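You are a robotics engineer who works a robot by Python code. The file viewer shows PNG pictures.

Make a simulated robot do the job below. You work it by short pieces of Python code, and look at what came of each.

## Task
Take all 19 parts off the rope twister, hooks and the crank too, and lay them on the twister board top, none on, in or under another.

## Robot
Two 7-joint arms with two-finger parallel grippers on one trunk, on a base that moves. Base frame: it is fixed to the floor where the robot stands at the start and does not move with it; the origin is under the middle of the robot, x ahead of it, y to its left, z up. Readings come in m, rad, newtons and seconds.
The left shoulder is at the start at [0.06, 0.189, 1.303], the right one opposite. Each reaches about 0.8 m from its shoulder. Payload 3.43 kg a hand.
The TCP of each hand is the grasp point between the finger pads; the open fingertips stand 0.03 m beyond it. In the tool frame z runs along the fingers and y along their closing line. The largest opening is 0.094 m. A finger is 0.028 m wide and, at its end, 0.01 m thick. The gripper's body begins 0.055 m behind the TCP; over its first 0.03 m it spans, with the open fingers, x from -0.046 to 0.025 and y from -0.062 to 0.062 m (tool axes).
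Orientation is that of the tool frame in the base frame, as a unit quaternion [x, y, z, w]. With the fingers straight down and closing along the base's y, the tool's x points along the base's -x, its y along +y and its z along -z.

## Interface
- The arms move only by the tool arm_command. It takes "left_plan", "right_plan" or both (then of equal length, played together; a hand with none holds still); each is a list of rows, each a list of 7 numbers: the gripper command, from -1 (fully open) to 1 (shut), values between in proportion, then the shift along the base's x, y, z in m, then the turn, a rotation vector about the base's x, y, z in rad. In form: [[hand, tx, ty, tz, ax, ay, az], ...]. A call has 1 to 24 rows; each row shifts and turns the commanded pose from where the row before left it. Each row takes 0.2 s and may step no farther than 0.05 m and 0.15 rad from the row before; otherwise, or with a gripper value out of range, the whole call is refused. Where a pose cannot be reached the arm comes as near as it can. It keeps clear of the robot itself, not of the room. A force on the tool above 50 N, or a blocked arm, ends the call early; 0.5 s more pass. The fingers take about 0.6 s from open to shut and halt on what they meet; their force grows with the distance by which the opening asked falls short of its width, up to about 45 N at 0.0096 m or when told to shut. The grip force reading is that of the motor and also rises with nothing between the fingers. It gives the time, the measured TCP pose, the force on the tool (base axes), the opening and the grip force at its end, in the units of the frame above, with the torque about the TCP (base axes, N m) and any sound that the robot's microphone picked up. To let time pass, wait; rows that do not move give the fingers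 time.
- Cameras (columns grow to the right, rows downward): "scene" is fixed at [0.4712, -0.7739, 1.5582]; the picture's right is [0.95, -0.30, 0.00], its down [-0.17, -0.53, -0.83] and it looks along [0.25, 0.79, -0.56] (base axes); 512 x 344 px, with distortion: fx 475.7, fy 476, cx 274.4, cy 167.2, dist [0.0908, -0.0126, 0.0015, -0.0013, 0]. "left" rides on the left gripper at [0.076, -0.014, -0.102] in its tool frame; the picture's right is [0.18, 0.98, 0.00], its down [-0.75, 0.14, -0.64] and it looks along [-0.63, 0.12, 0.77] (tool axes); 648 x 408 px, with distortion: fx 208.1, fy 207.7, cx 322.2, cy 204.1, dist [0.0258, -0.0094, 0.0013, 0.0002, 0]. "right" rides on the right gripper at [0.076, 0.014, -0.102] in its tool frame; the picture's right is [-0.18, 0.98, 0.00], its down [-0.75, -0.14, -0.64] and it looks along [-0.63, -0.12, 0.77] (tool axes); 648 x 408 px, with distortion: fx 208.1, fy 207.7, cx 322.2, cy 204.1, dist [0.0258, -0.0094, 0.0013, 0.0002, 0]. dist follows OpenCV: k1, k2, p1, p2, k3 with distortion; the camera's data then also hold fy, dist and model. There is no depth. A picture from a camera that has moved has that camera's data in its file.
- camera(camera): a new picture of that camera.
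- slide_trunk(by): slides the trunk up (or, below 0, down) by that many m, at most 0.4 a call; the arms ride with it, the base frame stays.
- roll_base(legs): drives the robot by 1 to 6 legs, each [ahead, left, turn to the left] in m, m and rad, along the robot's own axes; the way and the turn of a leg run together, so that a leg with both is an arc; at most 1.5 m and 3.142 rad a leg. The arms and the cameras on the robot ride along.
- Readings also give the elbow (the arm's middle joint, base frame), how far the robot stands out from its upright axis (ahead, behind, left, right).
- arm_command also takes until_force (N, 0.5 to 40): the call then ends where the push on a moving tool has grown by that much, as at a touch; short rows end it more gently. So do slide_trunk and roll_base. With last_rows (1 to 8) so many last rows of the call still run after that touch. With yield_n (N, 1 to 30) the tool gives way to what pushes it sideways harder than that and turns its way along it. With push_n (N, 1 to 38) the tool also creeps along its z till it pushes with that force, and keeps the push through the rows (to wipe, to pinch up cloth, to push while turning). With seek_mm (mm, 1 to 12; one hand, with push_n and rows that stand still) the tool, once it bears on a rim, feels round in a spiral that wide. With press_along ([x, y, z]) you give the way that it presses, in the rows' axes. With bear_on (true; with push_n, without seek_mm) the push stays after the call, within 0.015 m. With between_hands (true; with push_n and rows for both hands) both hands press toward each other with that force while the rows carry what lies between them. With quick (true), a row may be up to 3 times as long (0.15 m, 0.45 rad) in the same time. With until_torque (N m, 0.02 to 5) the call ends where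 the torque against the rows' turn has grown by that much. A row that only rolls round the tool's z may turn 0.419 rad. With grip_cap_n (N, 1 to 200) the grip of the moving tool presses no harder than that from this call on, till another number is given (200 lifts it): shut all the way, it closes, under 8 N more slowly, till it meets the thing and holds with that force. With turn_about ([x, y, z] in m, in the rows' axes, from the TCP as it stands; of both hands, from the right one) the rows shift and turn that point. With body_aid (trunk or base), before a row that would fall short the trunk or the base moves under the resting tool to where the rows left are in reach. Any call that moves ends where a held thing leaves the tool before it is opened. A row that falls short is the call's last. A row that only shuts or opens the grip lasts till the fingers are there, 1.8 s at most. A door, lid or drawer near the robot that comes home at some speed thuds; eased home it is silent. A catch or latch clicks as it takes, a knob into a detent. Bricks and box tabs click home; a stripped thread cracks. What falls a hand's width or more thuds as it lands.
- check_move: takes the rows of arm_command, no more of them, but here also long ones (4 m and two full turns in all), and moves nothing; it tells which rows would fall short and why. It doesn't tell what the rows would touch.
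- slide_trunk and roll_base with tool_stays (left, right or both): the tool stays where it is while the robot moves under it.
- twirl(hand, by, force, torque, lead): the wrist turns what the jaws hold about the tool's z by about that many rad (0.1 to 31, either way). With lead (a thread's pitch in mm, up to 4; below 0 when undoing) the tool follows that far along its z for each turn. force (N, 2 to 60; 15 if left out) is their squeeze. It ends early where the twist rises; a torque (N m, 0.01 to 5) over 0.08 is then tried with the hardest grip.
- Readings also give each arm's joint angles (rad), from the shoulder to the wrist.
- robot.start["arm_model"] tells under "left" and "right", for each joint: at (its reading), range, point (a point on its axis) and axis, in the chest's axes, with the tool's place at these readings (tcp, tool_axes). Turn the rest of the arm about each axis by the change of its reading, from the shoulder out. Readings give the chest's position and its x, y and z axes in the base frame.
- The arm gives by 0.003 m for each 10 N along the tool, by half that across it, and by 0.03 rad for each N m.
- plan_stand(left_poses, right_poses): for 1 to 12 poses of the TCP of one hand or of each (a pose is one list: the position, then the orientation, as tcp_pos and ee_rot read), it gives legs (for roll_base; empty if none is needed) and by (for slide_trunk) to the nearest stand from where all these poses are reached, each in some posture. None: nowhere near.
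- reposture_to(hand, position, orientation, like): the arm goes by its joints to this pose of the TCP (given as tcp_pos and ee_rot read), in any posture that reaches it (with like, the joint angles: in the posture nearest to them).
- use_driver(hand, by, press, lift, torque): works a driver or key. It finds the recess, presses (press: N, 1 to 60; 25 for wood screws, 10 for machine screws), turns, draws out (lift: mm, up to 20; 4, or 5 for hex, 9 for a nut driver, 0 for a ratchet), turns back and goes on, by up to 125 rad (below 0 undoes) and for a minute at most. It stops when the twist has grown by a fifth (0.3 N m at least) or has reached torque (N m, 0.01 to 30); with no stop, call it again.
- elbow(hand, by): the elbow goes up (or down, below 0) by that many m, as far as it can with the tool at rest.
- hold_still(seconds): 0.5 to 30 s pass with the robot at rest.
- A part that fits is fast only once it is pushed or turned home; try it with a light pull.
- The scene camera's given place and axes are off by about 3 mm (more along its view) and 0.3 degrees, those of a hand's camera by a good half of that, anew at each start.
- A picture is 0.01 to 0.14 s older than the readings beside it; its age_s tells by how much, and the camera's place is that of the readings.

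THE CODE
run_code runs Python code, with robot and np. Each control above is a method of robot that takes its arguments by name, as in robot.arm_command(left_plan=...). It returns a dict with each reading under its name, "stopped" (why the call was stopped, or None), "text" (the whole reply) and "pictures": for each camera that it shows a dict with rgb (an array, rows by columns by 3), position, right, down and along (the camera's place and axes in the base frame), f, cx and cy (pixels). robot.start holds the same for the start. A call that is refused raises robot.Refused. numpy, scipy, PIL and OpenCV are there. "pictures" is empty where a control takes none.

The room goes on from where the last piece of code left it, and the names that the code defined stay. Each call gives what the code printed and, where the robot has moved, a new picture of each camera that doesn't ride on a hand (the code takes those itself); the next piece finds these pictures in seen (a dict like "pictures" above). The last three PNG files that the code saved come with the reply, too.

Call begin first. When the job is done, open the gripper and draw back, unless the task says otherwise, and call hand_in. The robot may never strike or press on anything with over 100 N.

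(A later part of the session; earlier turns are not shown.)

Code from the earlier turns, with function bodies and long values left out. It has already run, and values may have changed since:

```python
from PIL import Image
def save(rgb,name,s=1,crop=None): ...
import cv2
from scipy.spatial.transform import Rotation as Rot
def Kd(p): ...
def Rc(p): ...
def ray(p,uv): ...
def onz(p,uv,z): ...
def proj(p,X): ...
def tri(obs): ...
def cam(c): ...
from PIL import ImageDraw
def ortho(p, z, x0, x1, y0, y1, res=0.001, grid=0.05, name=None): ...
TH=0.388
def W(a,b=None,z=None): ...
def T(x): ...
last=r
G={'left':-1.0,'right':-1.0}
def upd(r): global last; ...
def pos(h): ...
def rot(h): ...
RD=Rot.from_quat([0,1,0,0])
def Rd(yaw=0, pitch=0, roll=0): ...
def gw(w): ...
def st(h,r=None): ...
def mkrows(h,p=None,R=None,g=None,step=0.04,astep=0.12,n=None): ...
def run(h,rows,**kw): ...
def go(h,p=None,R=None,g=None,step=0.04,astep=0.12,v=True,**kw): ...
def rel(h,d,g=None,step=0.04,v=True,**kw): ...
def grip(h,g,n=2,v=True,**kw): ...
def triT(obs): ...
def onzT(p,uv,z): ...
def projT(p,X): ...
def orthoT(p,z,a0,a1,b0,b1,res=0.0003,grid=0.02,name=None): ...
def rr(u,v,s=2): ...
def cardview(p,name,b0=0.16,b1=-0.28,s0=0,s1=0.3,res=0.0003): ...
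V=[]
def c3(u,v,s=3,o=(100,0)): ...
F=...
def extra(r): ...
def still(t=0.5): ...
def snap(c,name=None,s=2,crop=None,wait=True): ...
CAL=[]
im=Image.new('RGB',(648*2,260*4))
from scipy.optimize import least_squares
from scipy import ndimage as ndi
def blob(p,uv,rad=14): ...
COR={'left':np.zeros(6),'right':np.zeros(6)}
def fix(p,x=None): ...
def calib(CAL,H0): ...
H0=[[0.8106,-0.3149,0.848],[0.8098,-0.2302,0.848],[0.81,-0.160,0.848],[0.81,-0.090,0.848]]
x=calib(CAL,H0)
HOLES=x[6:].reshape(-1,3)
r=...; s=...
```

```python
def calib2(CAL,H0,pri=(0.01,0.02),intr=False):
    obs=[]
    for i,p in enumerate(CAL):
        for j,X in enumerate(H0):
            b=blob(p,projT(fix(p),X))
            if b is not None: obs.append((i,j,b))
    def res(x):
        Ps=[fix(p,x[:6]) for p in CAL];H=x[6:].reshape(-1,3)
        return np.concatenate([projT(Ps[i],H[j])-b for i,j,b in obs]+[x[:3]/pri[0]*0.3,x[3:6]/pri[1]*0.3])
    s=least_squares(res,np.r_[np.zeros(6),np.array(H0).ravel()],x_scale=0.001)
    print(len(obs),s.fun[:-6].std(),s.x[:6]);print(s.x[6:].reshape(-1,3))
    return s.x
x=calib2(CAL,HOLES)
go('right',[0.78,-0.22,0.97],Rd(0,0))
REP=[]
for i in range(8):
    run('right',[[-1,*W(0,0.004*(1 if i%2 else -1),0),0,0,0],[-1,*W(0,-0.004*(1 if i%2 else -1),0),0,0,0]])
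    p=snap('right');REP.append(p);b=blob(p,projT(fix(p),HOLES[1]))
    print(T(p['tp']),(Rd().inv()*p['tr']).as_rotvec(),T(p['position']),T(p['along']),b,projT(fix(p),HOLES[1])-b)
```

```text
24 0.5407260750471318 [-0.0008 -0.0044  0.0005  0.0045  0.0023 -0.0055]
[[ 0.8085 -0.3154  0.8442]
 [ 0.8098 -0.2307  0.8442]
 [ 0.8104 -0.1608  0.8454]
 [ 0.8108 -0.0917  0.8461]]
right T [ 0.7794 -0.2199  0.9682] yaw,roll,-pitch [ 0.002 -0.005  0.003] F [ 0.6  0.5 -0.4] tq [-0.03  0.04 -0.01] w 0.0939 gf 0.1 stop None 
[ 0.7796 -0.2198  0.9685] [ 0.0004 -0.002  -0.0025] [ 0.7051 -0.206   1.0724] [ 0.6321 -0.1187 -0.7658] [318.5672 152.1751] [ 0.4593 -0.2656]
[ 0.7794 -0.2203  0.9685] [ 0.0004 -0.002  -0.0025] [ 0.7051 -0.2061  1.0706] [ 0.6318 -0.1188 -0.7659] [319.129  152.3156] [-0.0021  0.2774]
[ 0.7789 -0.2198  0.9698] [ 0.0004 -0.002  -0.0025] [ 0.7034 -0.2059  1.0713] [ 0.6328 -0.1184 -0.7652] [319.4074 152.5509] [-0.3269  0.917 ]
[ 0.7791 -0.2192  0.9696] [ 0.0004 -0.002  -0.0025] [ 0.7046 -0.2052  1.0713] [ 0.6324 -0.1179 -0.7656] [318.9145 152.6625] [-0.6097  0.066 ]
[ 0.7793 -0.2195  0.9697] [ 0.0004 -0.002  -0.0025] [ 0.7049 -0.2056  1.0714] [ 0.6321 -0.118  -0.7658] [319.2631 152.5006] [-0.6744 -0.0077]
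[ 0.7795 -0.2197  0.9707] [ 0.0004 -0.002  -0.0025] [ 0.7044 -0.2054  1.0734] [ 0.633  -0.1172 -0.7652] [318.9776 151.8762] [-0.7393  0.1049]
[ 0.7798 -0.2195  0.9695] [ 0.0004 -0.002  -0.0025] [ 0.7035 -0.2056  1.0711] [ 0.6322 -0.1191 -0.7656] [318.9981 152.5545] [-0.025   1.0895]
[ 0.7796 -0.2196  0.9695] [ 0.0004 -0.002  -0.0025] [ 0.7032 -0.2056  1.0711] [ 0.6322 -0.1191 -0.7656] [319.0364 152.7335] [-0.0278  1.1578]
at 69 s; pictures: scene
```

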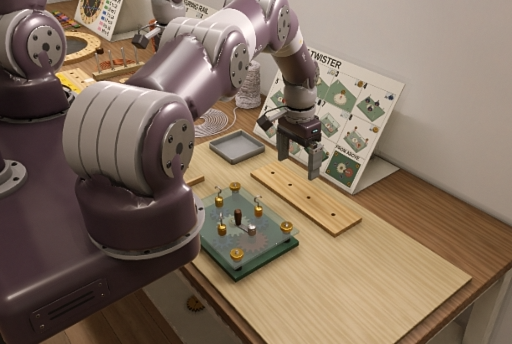

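```python
def toolcam(h,x=None):
    s=1 if h=='right' else -1
    # nominal camera in tool frame, averaged from the pictures
    ps=[p for p in CAL+REP] if h=='right' else CALL
    P=np.mean([p['tr'].inv().apply(p['position']-p['tp']) for p in ps],0)
    R=Rot.from_matrix([(p['tr'].inv().as_matrix()@Rc(p).T) for p in ps]).mean().as_matrix().T
    q=dict(ps[0]);q['position']=P;q['right'],q['down'],q['along']=R
    return q
tc=toolcam('right');print(tc['position'],Rc(tc))
grip('right',1,n=4)
Pc=snap('right')
def overlay(p,pts,crop,s,name,cols=None):
    im=Image.fromarray(p['rgb']).crop(crop);im=im.resize((im.width*s,im.height*s),Image.BICUBIC);D=ImageDraw.Draw(im)
    for k,uvs in enumerate(pts):
        for u,v in np.atleast_2d(uvs):
            U=(u-crop[0]+.5)*s;Vv=(v-crop[1]+.5)*s;D.ellipse([U-2,Vv-2,U+2,Vv+2],fill=(cols or ['red','lime','cyan','magenta','yellow'])[k])
    im.save(name);return im
tips=[[x,y,0.03] for x in(-0.014,0,0.014) for y in (-0.01,0,0.01)]+[[0.014,0,z] for z in (0,0.01,0.02)]
overlay(Pc,[proj(tc,tips),proj(fix(tc),tips)],(270,130,380,240),9,'a.png')
```

```text
[ 0.0754  0.0137 -0.1025] [[-0.1841  0.9829  0.0011]
 [-0.7538 -0.1404 -0.6419]
 [-0.6308 -0.119   0.7668]]
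right T [ 0.7791 -0.2196  0.9699] yaw,roll,-pitch [ 0.002  0.002 -0.   ] F [-0.9  0.2 -1. ] tq [ 0.02 -0.01 -0.02] w 0.0 gf 34.5 stop None
at 71 s; pictures: scene, a.png
```

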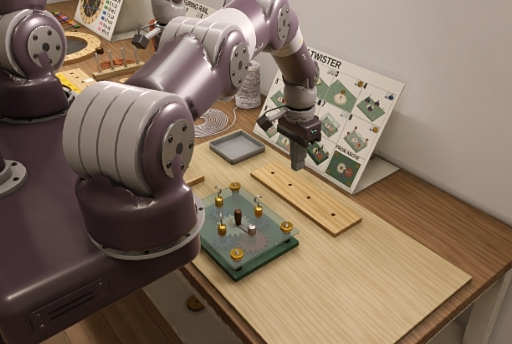

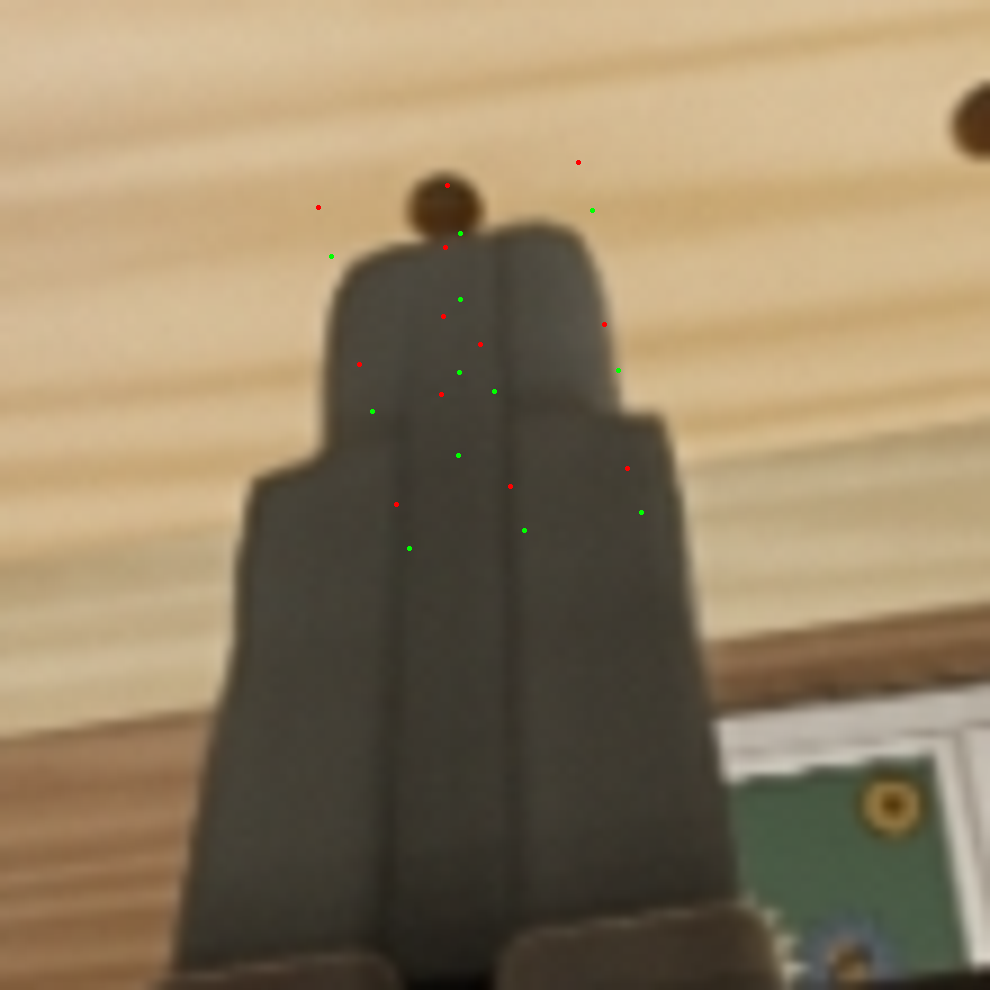

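```python
for v in V: v['hand']='right'
for k,o in F.items():
    if len(o)>1: print(k,*triT([(fix(V[i]),c3(u,v)) for i,u,v in o]))
go('right',[0.76,-0.42,1.0],Rd(0,0))
go('right',[0.65,-0.46,0.885],Rd(0,0))
r=go('right',[0.65,-0.46,0.845],step=0.002,until_force=2)
still();st('right')
rel('right',[0,0,0.05])
```

```text
stud_nr [ 0.534  -0.3117  0.8936] [0.0006, 0.0009, 0.0007]
stud_fr [ 0.6629 -0.3136  0.8931] [0.0007, 0.0009, 0.0002]
stud_fl [ 0.6656 -0.1245  0.8927] [0.0005, 0.0008, 0.0007]
stud_nl [ 0.5372 -0.1229  0.8925] [0.0001, 0.0001]
pin [ 0.6003 -0.2087  0.8691] [0.0004, 0.0009, 0.0006]
hook_n [ 0.5513 -0.2361  0.9006] [0.0008, 0.0016, 0.0009]
hook_l [ 0.6011 -0.1529  0.9011] [0.0003, 0.0009, 0.0007]
hook_f [ 0.6467 -0.2359  0.9009] [0.0004, 0.0004]
crankhub [ 0.599  -0.2759  0.8966] [0.0003, 0.0004, 0.0002]
knob [ 0.592  -0.238   0.9188] [0.0007, 0.0005, 0.0006]
plate_nr [ 0.5149 -0.3329  0.8737] [0.0006, 0.0006]
rackhole [ 0.8078 -0.3156  0.8456] [0.0008, 0.0011, 0.0004]
rackhole2 [ 0.8073 -0.2312  0.8467] [0.0004, 0.0008, 0.0006]
hookl_tip [ 0.5976 -0.1451  0.9241] [0.0003, 0.0003]
right T [ 0.7608 -0.4205  0.9992] yaw,roll,-pitch [ 0.002  0.002 -0.   ] F [ 0.3 -0.3  0.3] tq [-0.02 -0.02  0.  ] w 0.0 gf 34.4 stop None 
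right T [ 0.6478 -0.4607  0.8849] yaw,roll,-pitch [-0.006  0.002 -0.   ] F [-1.  -0.3 -0.5] tq [ 0.01 -0.02 -0.01] w 0.0 gf 35.1 stop None 
  >> stopped in row 14 (right hand): the force on the tool changed by as much as was asked; the commanded pose now lies on the row's line, as far along as the tool got
right T [ 0.6508 -0.4594  0.8614] yaw,roll,-pitch [-0.006  0.002 -0.   ] F [-0.9 -0.6 -0.5] tq [ 0.01 -0.   -0.01] w 0.0 gf 34.4 stop stopped in row 14 (right hand): the force on the tool changed by as much as was asked; the commanded pose now lies on the row's line, as far along as the tool got 
right T [ 0.6507 -0.4593  0.8614] yaw,roll,-pitch [-0.006  0.002 -0.   ] F [-0.4 -0.5 -0.5] tq [ 0.01 -0.01  0.03] w 0.0 gf 35.3 stop None 
right T [ 0.6498 -0.4588  0.9103] yaw,roll,-pitch [-0.006  0.002 -0.002] F [-0.9 -0.3  0.2] tq [0.02 0.02 0.03] w 0.0 gf 34.5 stop None
at 79 s; pictures: scene
```

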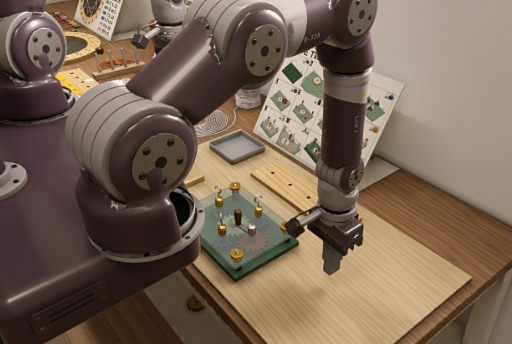

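```python
def extra(r):
    keys=('time','left_','right_','trunk travel','robot x','stands out','chest ','left joints allow','right joints allow')
    ls=[l[:260] for l in r['text'].split('\n') if l.strip() and not l.startswith(keys)]
    if ls: print('  >>',' | '.join(ls))
def st(h,r=None):
    r=r or last
    e=(Rot.from_rotvec([0,0,-TH])*Rot.from_quat(r[h+'_ee_rot'])*RD.inv()).as_euler('ZXY')
    f=r.get(h+'_mean force') or r[h+'_ft_force']
    print(h,'T',T(r[h+'_tcp_pos']),'ypr',e.round(3),'F',T(f).round(1),'tq',T(r[h+'_wrist_torque']).round(2),'w',r[h+'_grip_width'],'gf',r[h+'_grasp_force'])
def upd(r):
    global last
    old={k:v for k,v in last.items() if 'mean force' not in k and k not in('pictures','sound')}
    old.update({k:v for k,v in r.items() if k!='pictures'});last=old
    return r
go('right',[0.65,-0.46,0.868],Rd(0,0))
r=go('right',[0.65,-0.46,0.845],step=0.001,until_force=4)
still();st('right')
rel('right',[0,0,0.05])
```

```text
right T [ 0.6519 -0.4607  0.8698] ypr [ 0.004 -0.001  0.004] F [ 0.6 -0.1  0.1] tq [-0.05  0.01  0.02] w 0.0 gf 35.4
  >> stopped in row 10 (right hand): the force on the tool changed by as much as was asked; the commanded pose now lies on the row's line, as far along as the tool got
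right T [ 0.6498 -0.4607  0.8615] ypr [0.004 0.    0.002] F [ 0.3 -1.  -0.1] tq [-0.01 -0.02 -0.02] w 0.0 gf 34.8
right T [ 0.6499 -0.4606  0.8615] ypr [0.004 0.    0.002] F [0.1 0.1 0. ] tq [-0.   -0.01 -0.02] w 0.0 gf 34.9
right T [ 0.6501 -0.4611  0.912 ] ypr [ 0.002 -0.002  0.002] F [-0.3  0.  -0.1] tq [-0.01  0.03  0.02] w 0.0 gf 34.8
at 84 s; pictures: scene
```

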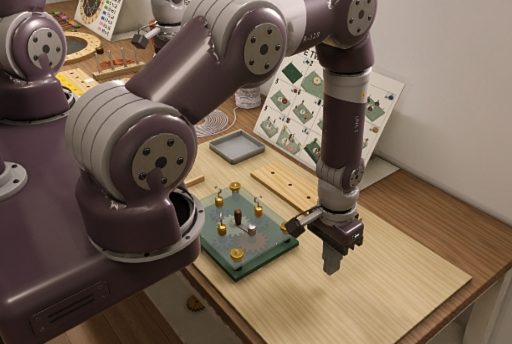

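```python
def ok(h,p,R):
    t=robot.check_move(**{h+'_plan':mkrows(h,p,R,n=6)})['text']
    if 'every row' not in t: print(t[:400]);return False
    return True
go('right',[0.62,-0.46,0.98],Rd(np.pi/2,0),g=-1)
if ok('right',[0.60,-0.39,0.925],Rd(np.pi/2,0.8)):
    go('right',[0.60,-0.39,0.925],Rd(np.pi/2,0.8))
    SV=snap('right');Image.fromarray(SV['rgb']).crop((170,50,490,250)).rotate(180).resize((1600,1000),Image.BICUBIC).save('a.png')
```

```text
right T [ 0.6182 -0.4582  0.9801] ypr [ 1.567  0.001 -0.002] F [ 0.6 -0.2 -0.2] tq [-0.02 -0.02 -0.02] w 0.0939 gf 0.1
right T [ 0.6023 -0.3901  0.9253] ypr [ 1.569  0.    -0.8  ] F [0.4 1.1 0.7] tq [-0.08 -0.    0.04] w 0.0939 gf 0.2
at 90 s; pictures: scene, a.png
```

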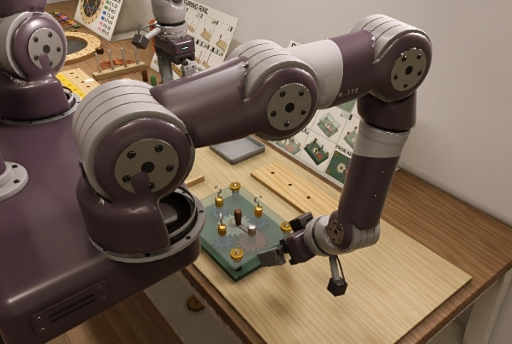

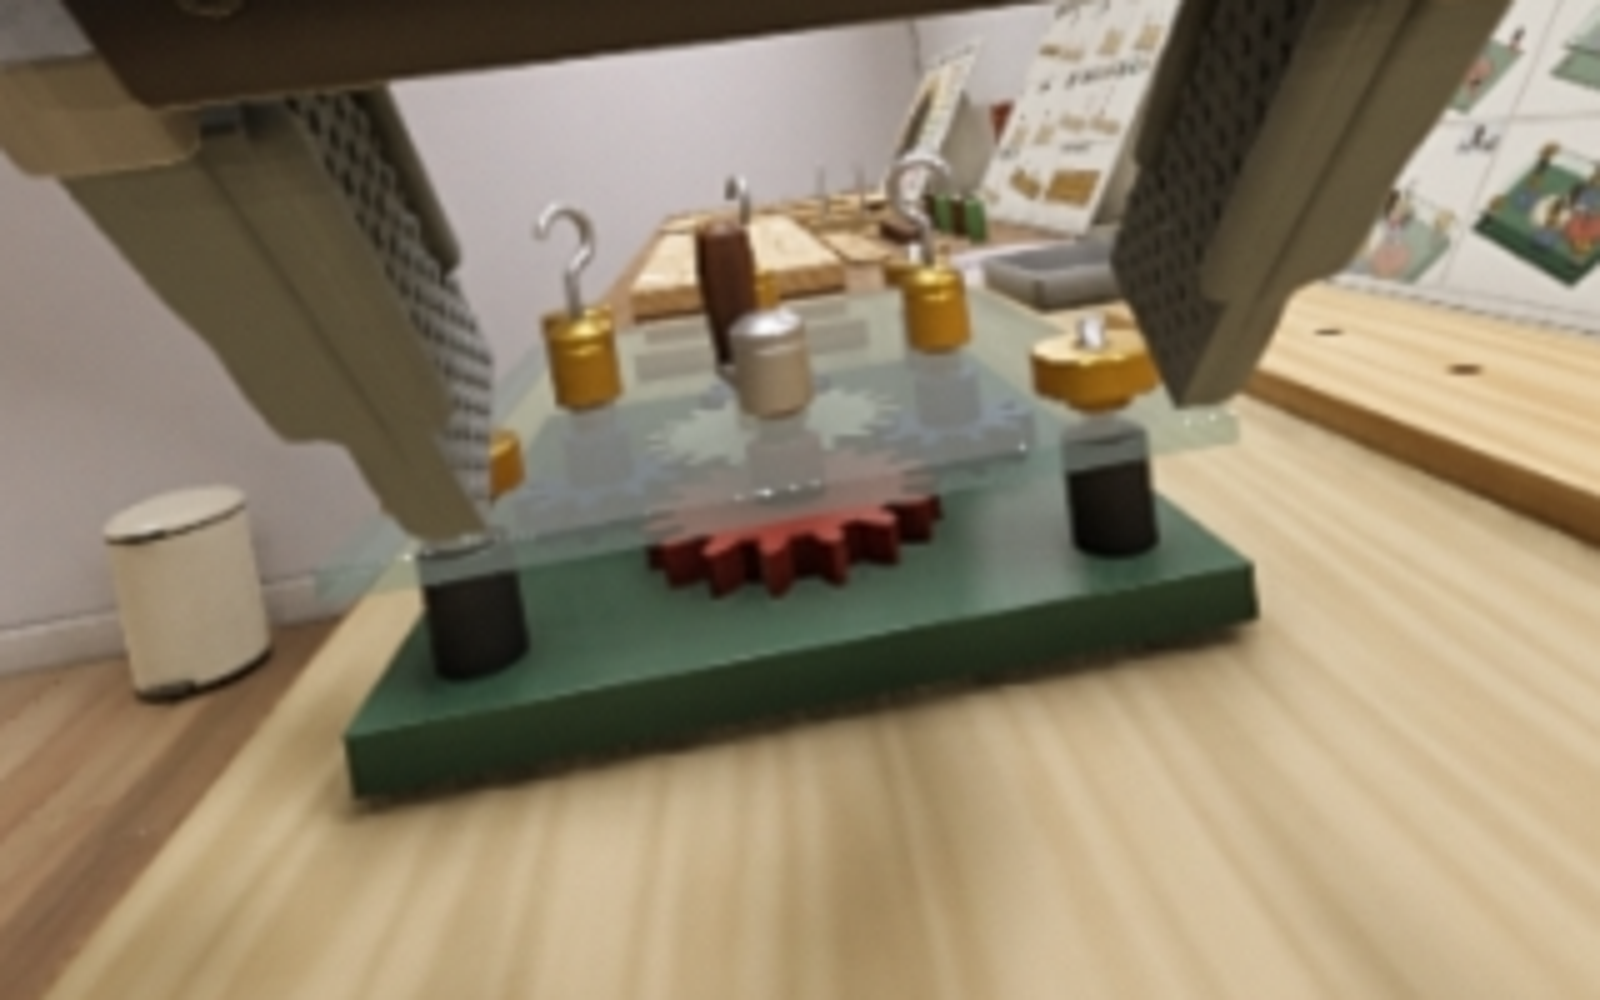

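```python
def planeview(p,o,eu,ev,u0,u1,v0,v1,res=0.0002,grid=0.01):
    us=np.arange(u0,u1,res);vs=np.arange(v1,v0,-res);Vv,U=np.meshgrid(vs,us,indexing='ij')
    P=np.array(o,float)+U[...,None]*np.array(eu)+Vv[...,None]*np.array(ev)
    u=proj(fix(p),W(P.reshape(-1,3))).reshape(*U.shape,2).astype(np.float32)
    I=Image.fromarray(cv2.remap(p['rgb'],u[...,0],u[...,1],cv2.INTER_CUBIC));D=ImageDraw.Draw(I,'RGBA')
    for g in np.arange(np.ceil(v0/grid)*grid,v1,grid):
        r=(v1-g)/res;D.line([(0,r),(I.width,r)],fill=(0,255,255,80));D.text((2,r),'%.3f'%g,fill=(255,0,0,255))
    for g in np.arange(np.ceil(u0/grid)*grid,u1,grid):
        c=(g-u0)/res;D.line([(c,0),(c,I.height)],fill=(0,255,255,80));D.text((c+1,2),'%.3f'%g,fill=(255,0,0,255))
    return I
def hcat(ims,name,vert=False):
    w=sum(i.width for i in ims) if not vert else max(i.width for i in ims);h=max(i.height for i in ims) if not vert else sum(i.height for i in ims)
    im=Image.new('RGB',(w,h));o=0
    for i in ims:
        im.paste(i,(0,o) if vert else (o,0));o+=i.height if vert else i.width
    im.save(name);return im
A=[1,0,0];Zt=[0,0,1]
hcat([planeview(SV,[0,-0.3135,0],A,Zt,0.635,0.70,0.825,0.94,0.00015),planeview(SV,[0,-0.276,0],A,Zt,0.575,0.625,0.825,0.94,0.00015),planeview(SV,[0,-0.236,0],A,Zt,0.525,0.61,0.825,0.94,0.00015)],'a.png')
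planeview(SV,[0,-0.333,0],A,Zt,0.5,0.70,0.82,0.90,0.00015).save('b.png')
go('right',[0.60,-0.42,1.0],Rd(np.pi/2,0))
```

```text
right T [ 0.5991 -0.4171  0.9999] ypr [1.573 0.004 0.005] F [ 0.3 -0.4  0.2] tq [-0.01  0.01  0.01] w 0.0939 gf 0.0
at 92 s; pictures: scene, a.png, b.png
```

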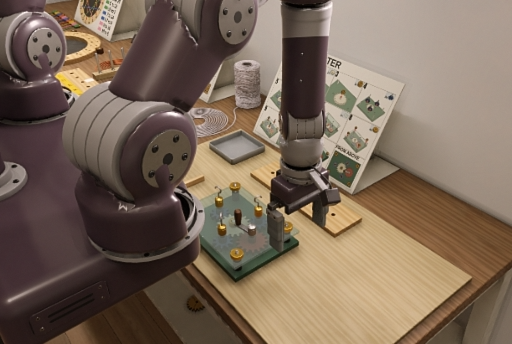

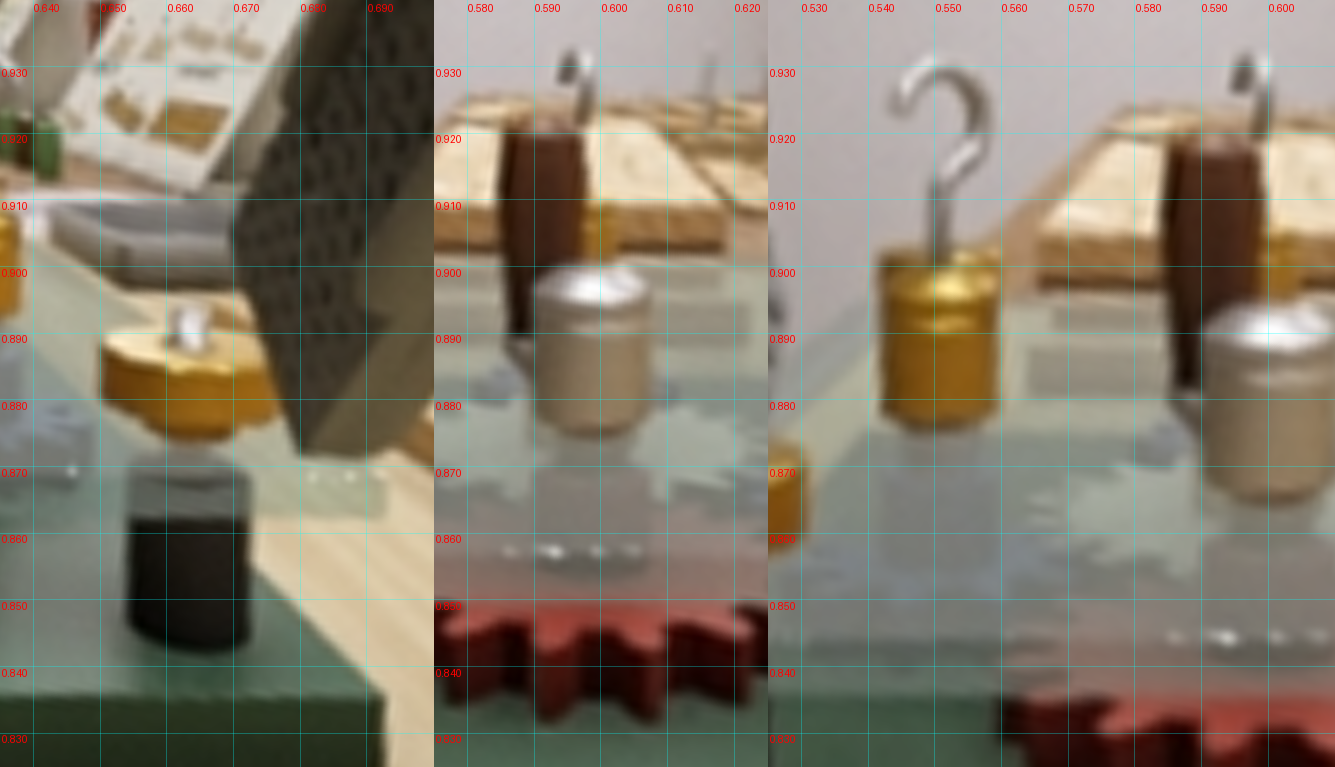

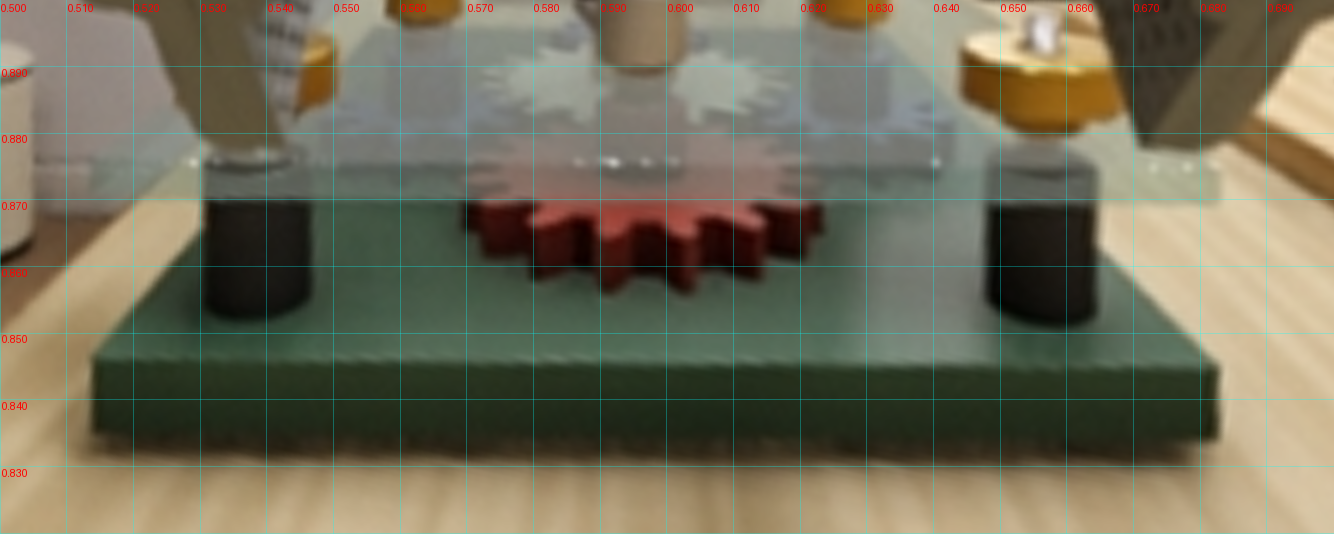

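```python
ZB=0.831
TC={'right':toolcam('right')}
def best(p):
    # mean of the camera's own pose and the one from the TCP reading, then the mount correction
    h=p['hand']
    if h not in TC: return fix(p)
    q=dict(p);q['position']=0.5*(np.array(p['position'])+p['tp']+p['tr'].apply(TC[h]['position']))
    return fix(q)
def circ(c,r,z,n=40): t=np.linspace(0,2*np.pi,n,endpoint=False);return np.stack([c[0]+r*np.cos(t),c[1]+r*np.sin(t),np.full(n,z)],1)
def top(p,c,z,half=0.03,res=0.0001,rs=(),grid=0.01):
    I=orthoT(best(p),z,c[0]-half,c[0]+half,c[1]-half,c[1]+half,res,grid);D=ImageDraw.Draw(I)
    m=half/res
    for r in rs: D.ellipse([m-r/res,m-r/res,m+r/res,m+r/res],outline=(255,0,0))
    D.line([m-5,m,m+5,m],fill=(255,0,0));D.line([m,m-5,m,m+5],fill=(255,0,0))
    return I
def settle(h,p,R=None,tol=0.0009,n=2):
    for i in range(n):
        still()
        e=np.array(p)-T(pos(h));er=0 if R is None else (R*rot(h).inv()).magnitude()
        if np.linalg.norm(e)<tol and er<0.008: break
        run(h,[[G[h],*W(e*0.7),*((R*rot(h).inv()).as_rotvec()*0.7 if R is not None else np.zeros(3))]])
    else: still()
    st(h)
CH=np.array([0.599,-0.276]);yawC=np.pi/2+0.18
go('right',[*CH,0.99],Rd(yawC),g=gw(0.04))
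go('right',[*CH,0.955],Rd(yawC),v=False);settle('right',[*CH,0.955],Rd(yawC))
p=snap('right','a.png',3,(150,20,500,250))
top(p,CH,0.895,0.06,0.00015,(0.009,)).save('b.png')
```

```text
right T [ 0.5981 -0.277   0.9888] ypr [ 1.75  -0.003  0.005] F [-1.   0.5 -1.3] tq [-0.02  0.04 -0.01] w 0.0404 gf 0.1
right T [ 0.5988 -0.2763  0.9557] ypr [ 1.75  -0.004 -0.002] F [-0.1  0.3 -0.1] tq [-0.    0.02 -0.01] w 0.0404 gf 0.0
at 97 s; pictures: scene, a.png, b.png
```

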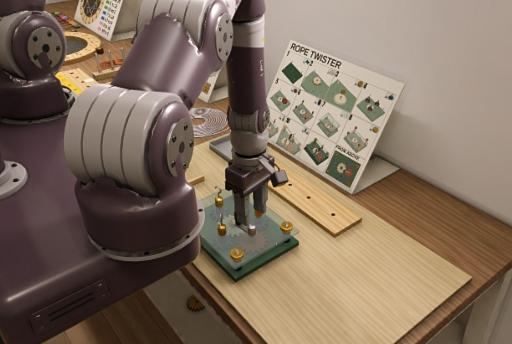

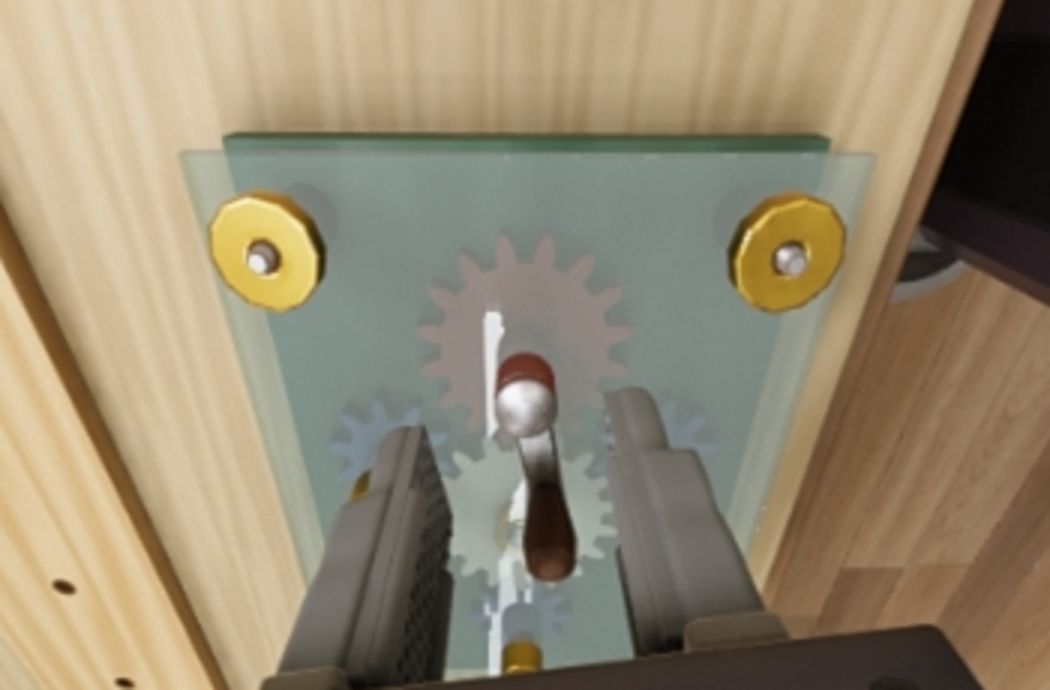

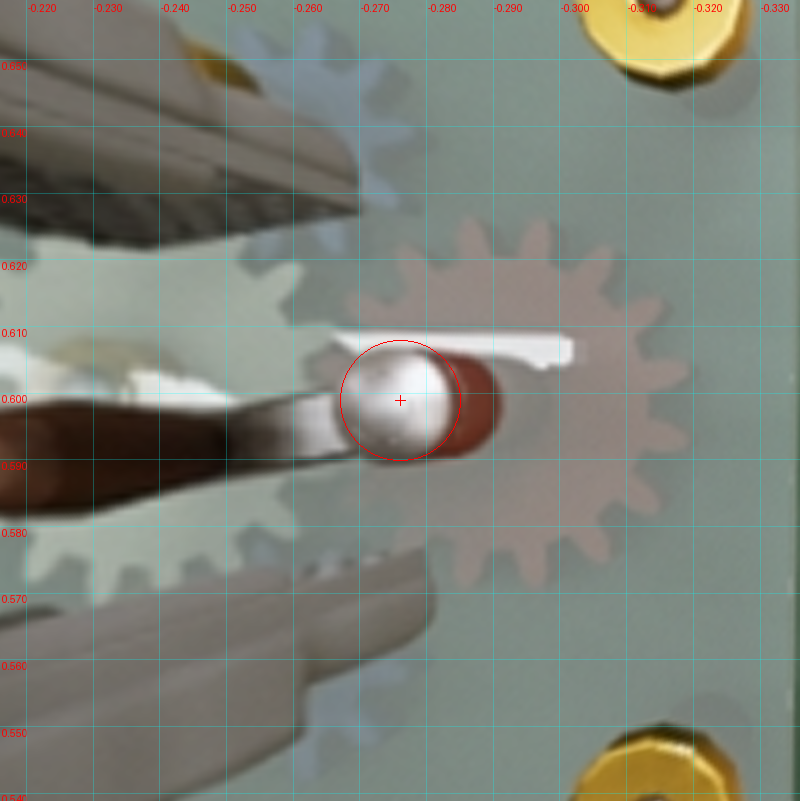

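```python
CH=np.array([0.5984,-0.2757])
go('right',[*CH,0.911],Rd(yawC),step=0.005,until_force=5);settle('right',[*CH,0.911],Rd(yawC))
grip('right',1,n=6,grip_cap_n=30);still();st('right')
p0=snap('right')
r=rel('right',[0,0,0.006],step=0.001,until_force=8);still();st('right')
p=snap('right','a.png',3,(150,20,500,250))
```

```text
right T [ 0.5992 -0.2767  0.9095] ypr [ 1.752  0.003 -0.001] F [-0.4 -0.5 -0.6] tq [-0.01  0.   -0.03] w 0.0404 gf 0.0
right T [ 0.5991 -0.2758  0.9106] ypr [ 1.752  0.003 -0.001] F [-0.2 -0.2 -0.1] tq [-0.   -0.01 -0.02] w 0.0404 gf 0.1
right T [ 0.5988 -0.2762  0.9109] ypr [1.752 0.004 0.   ] F [-0.7 -0.3  0.1] tq [-0.    0.02  0.01] w 0.0173 gf 26.2
right T [ 0.5988 -0.2762  0.9109] ypr [1.752 0.004 0.   ] F [-1.1  0.1 -0.1] tq [-0.01  0.05  0.  ] w 0.0173 gf 26.5
  >> heard: pop | stopped in row 5 (right hand): the force on the tool changed by as much as was asked; the commanded pose now lies on the row's line, as far along as the tool got
right T [ 0.5986 -0.276   0.911 ] ypr [1.752 0.004 0.   ] F [ 0.3 -0.1  0.2] tq [-0.02  0.01 -0.01] w 0.0173 gf 25.5
right T [ 0.5982 -0.2759  0.9111] ypr [1.752 0.004 0.   ] F [-0.4  0.4  0. ] tq [ 0.01 -0.04  0.02] w 0.0173 gf 25.8
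at 108 s; pictures: scene, a.png
```

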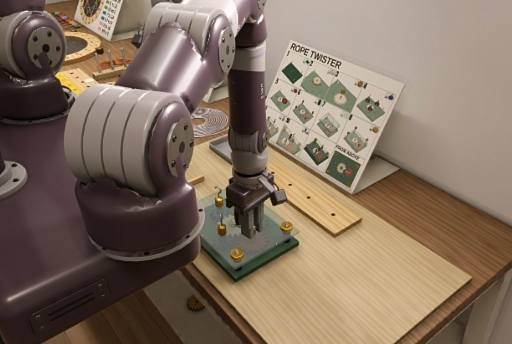

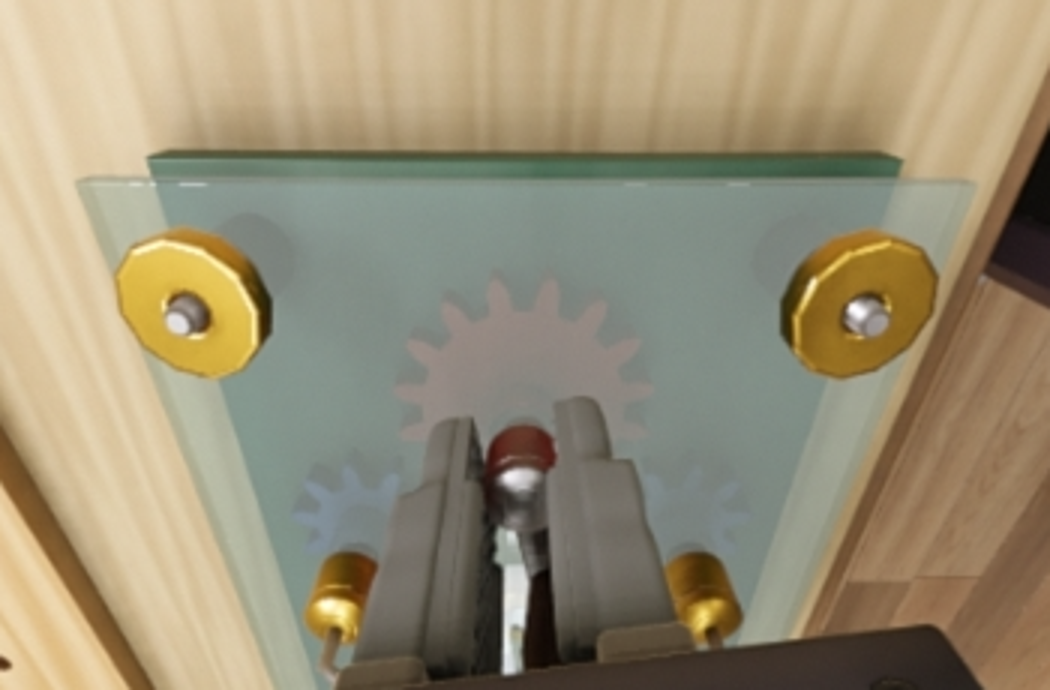

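```python
r=rel('right',[0,0,0.012],step=0.002,until_force=10);still();st('right')
p=snap('right','a.png',3,(150,20,500,250))
```

```text
right T [ 0.5999 -0.2746  0.9224] ypr [1.752 0.004 0.   ] F [ 0.2  0.6 -0.2] tq [-0.04  0.01 -0.02] w 0.0173 gf 25.9
right T [ 0.5999 -0.2746  0.9223] ypr [1.752 0.004 0.   ] F [ 0.2  0.3 -0.6] tq [ 0.03 -0.02 -0.01] w 0.0173 gf 26.3
at 110 s; pictures: scene, a.png
```

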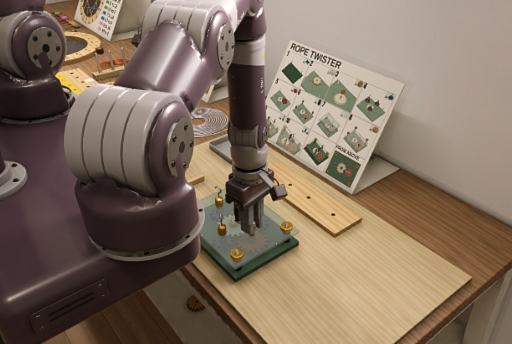

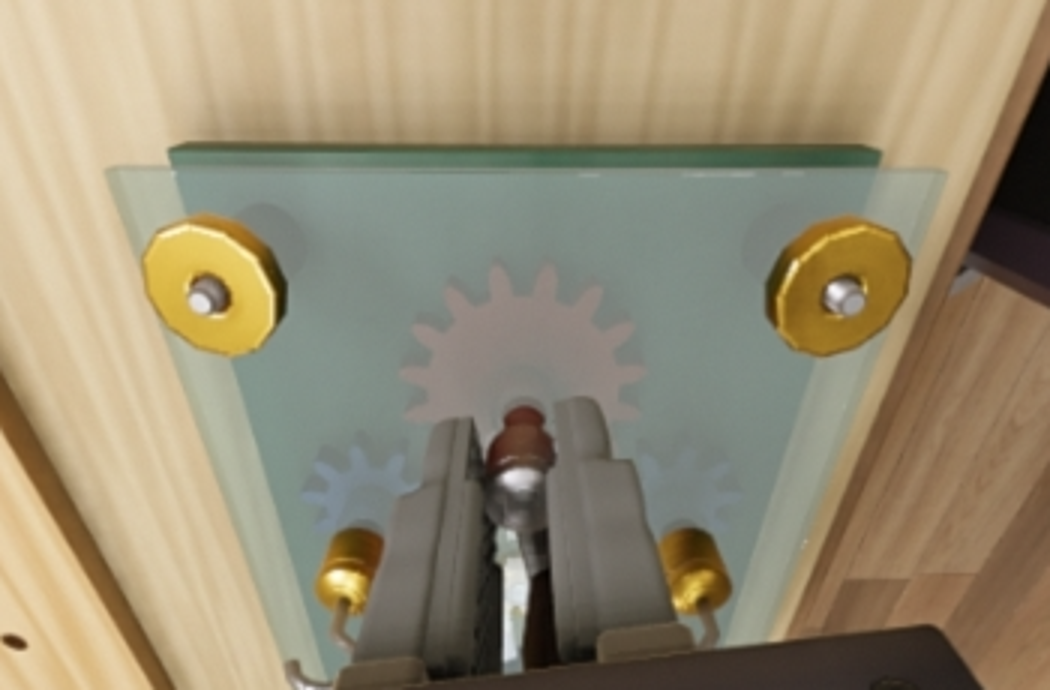

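```python
r=rel('right',[0,0,0.02],step=0.004,until_force=6)
go('right',[*CH,0.99])
go('right',[0.70,-0.50,0.99],Rd(np.pi/2))
p=snap('right','a.png',2)
orthoT(best(p),ZB,0.45,0.92,-0.66,-0.30,0.0005,0.05,'b.png')
for q in ([0.815,-0.57,0.864],[0.815,-0.43,0.864],[0.815,-0.57,0.97]):
    for y in (0,np.pi/2): print(q,y,ok('right',q,Rd(y)))
```

```text
right T [ 0.5985 -0.2756  0.9436] ypr [ 1.752  0.003 -0.001] F [ 0.9  0.3 -0.2] tq [-0.01  0.04 -0.01] w 0.0173 gf 26.0
right T [ 0.5958 -0.2764  0.9912] ypr [ 1.752  0.003 -0.001] F [ 0.2 -0.6  0.3] tq [-0.05 -0.02  0.  ] w 0.0173 gf 25.5
right T [ 0.7035 -0.4999  0.9875] ypr [ 1.57  -0.003 -0.002] F [0.5 0.4 0.2] tq [-0.01 -0.03  0.01] w 0.0173 gf 25.6
[0.815, -0.57, 0.864] 0 True
[0.815, -0.57, 0.864] 1.5707963267948966 True
[0.815, -0.43, 0.864] 0 True
[0.815, -0.43, 0.864] 1.5707963267948966 True
[0.815, -0.57, 0.97] 0 True
[0.815, -0.57, 0.97] 1.5707963267948966 True
at 116 s; pictures: scene, a.png, b.png
```

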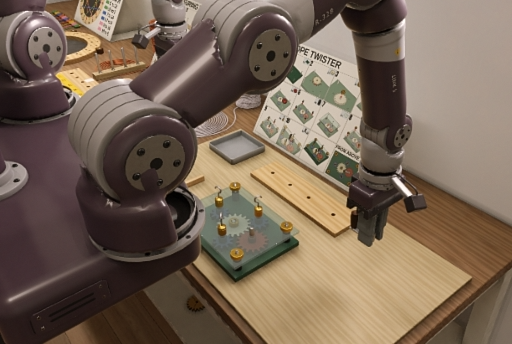

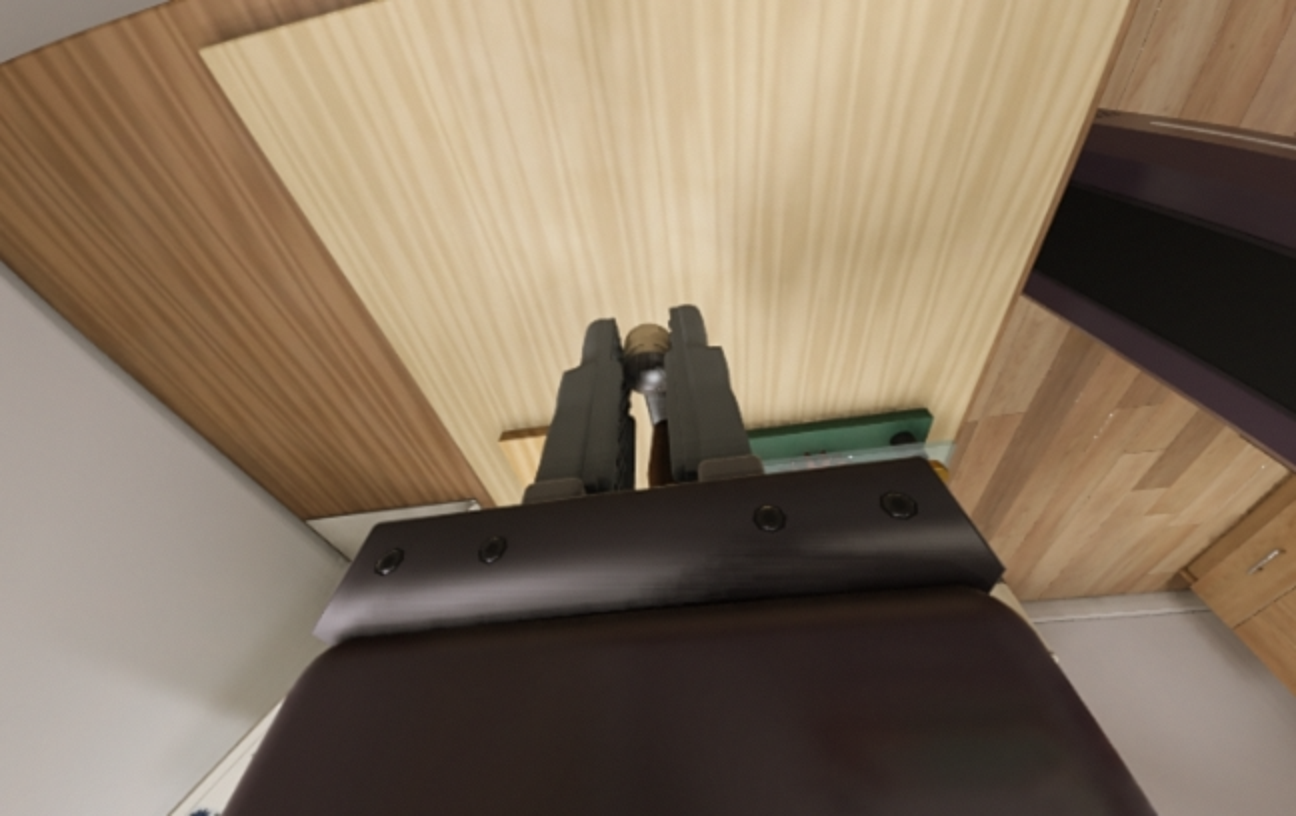

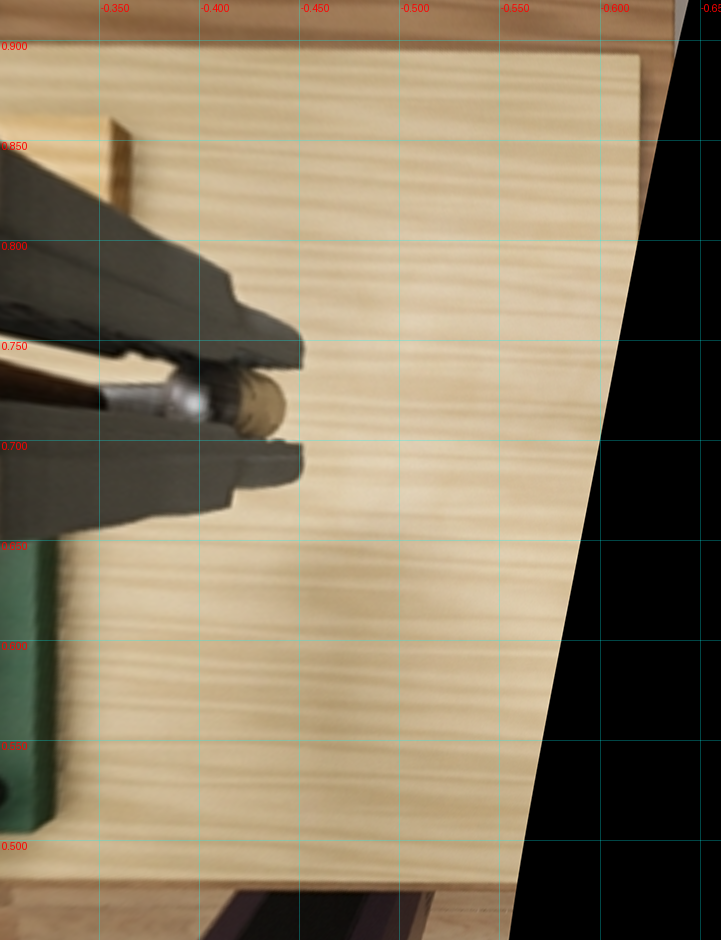

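```python
def setdown(h,ab,R,zc,wopen,zhover=0.97,f=2.5,up=0.95):
    go(h,[*ab,zhover],R,v=False)
    go(h,[*ab,zc+0.03],R,v=False,step=0.03)
    go(h,[*ab,zc+0.008],R,v=False,step=0.012);still();st(h)
    r=go(h,[*ab,zc-0.004],step=0.001,until_force=f);still();st(h)
    return r
def release(h,wopen,up=0.96):
    w=last[h+'_grip_width']
    grip(h,gw(w+0.004),n=3,v=False)
    grip(h,gw(wopen),n=2,v=False);still();st(h)
    q=T(pos(h));go(h,[q[0],q[1],q[2]+0.035],step=0.012,v=False);go(h,[q[0],q[1],up],v=False)
setdown('right',(0.825,-0.575),Rd(np.pi/2),0.865,0.035)
p=snap('right','a.png',3,(150,20,500,250))
```

```text
right T [ 0.8264 -0.5767  0.873 ] ypr [1.57  0.004 0.001] F [ 0.  -0.1 -0.6] tq [-0.02  0.02  0.02] w 0.0173 gf 25.9
  >> stopped in row 13 (right hand): the force on the tool changed by as much as was asked; the commanded pose now lies on the row's line, as far along as the tool got
right T [ 0.8247 -0.5751  0.8644] ypr [ 1.573  0.003 -0.001] F [-1.   1.   0.4] tq [0.07 0.03 0.01] w 0.0173 gf 25.7
right T [ 0.8248 -0.5751  0.8644] ypr [ 1.573  0.003 -0.001] F [-0.1 -0.4  1. ] tq [0.04 0.01 0.01] w 0.0173 gf 26.5
at 124 s; pictures: scene, a.png
```

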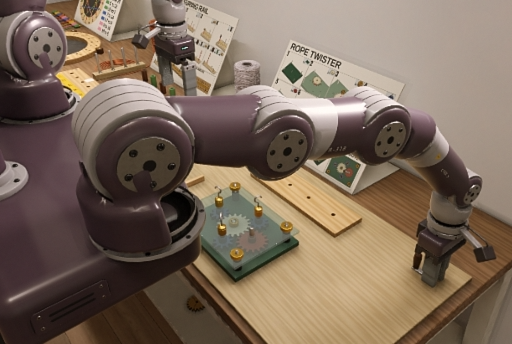

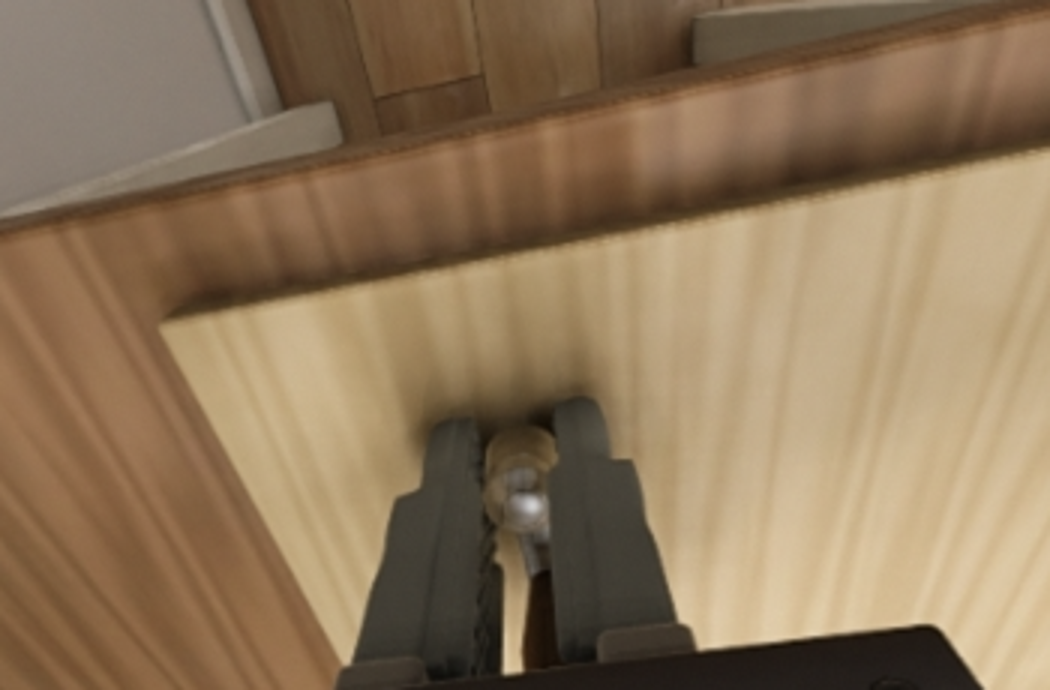

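```python
release('right',0.035)
p=snap('right','a.png',3,(150,20,500,250))
HK=np.array([0.6467,-0.2359])
go('right',[0.74,-0.45,1.0],Rd(0.8),v=False)
go('right',[*HK,0.99],Rd(0),g=gw(0.04),v=False)
go('right',[*HK,0.97],Rd(0),v=False);settle('right',[*HK,0.97],Rd(0))
p=snap('right','b.png',3,(150,20,500,250))
top(p,HK,0.899,0.03,0.0001,(0.009,)).save('c.png')
```

```text
right T [ 0.8226 -0.5743  0.8635] ypr [1.571 0.007 0.   ] F [-0.1  0.  -0. ] tq [-0.01 -0.02  0.02] w 0.0349 gf 0.0
right T [ 0.6468 -0.236   0.9702] ypr [-0.001  0.007  0.005] F [-0.2 -0.1  0. ] tq [ 0.01  0.01 -0.01] w 0.0397 gf 0.1
at 137 s; pictures: scene, a.png, b.png, c.png
```

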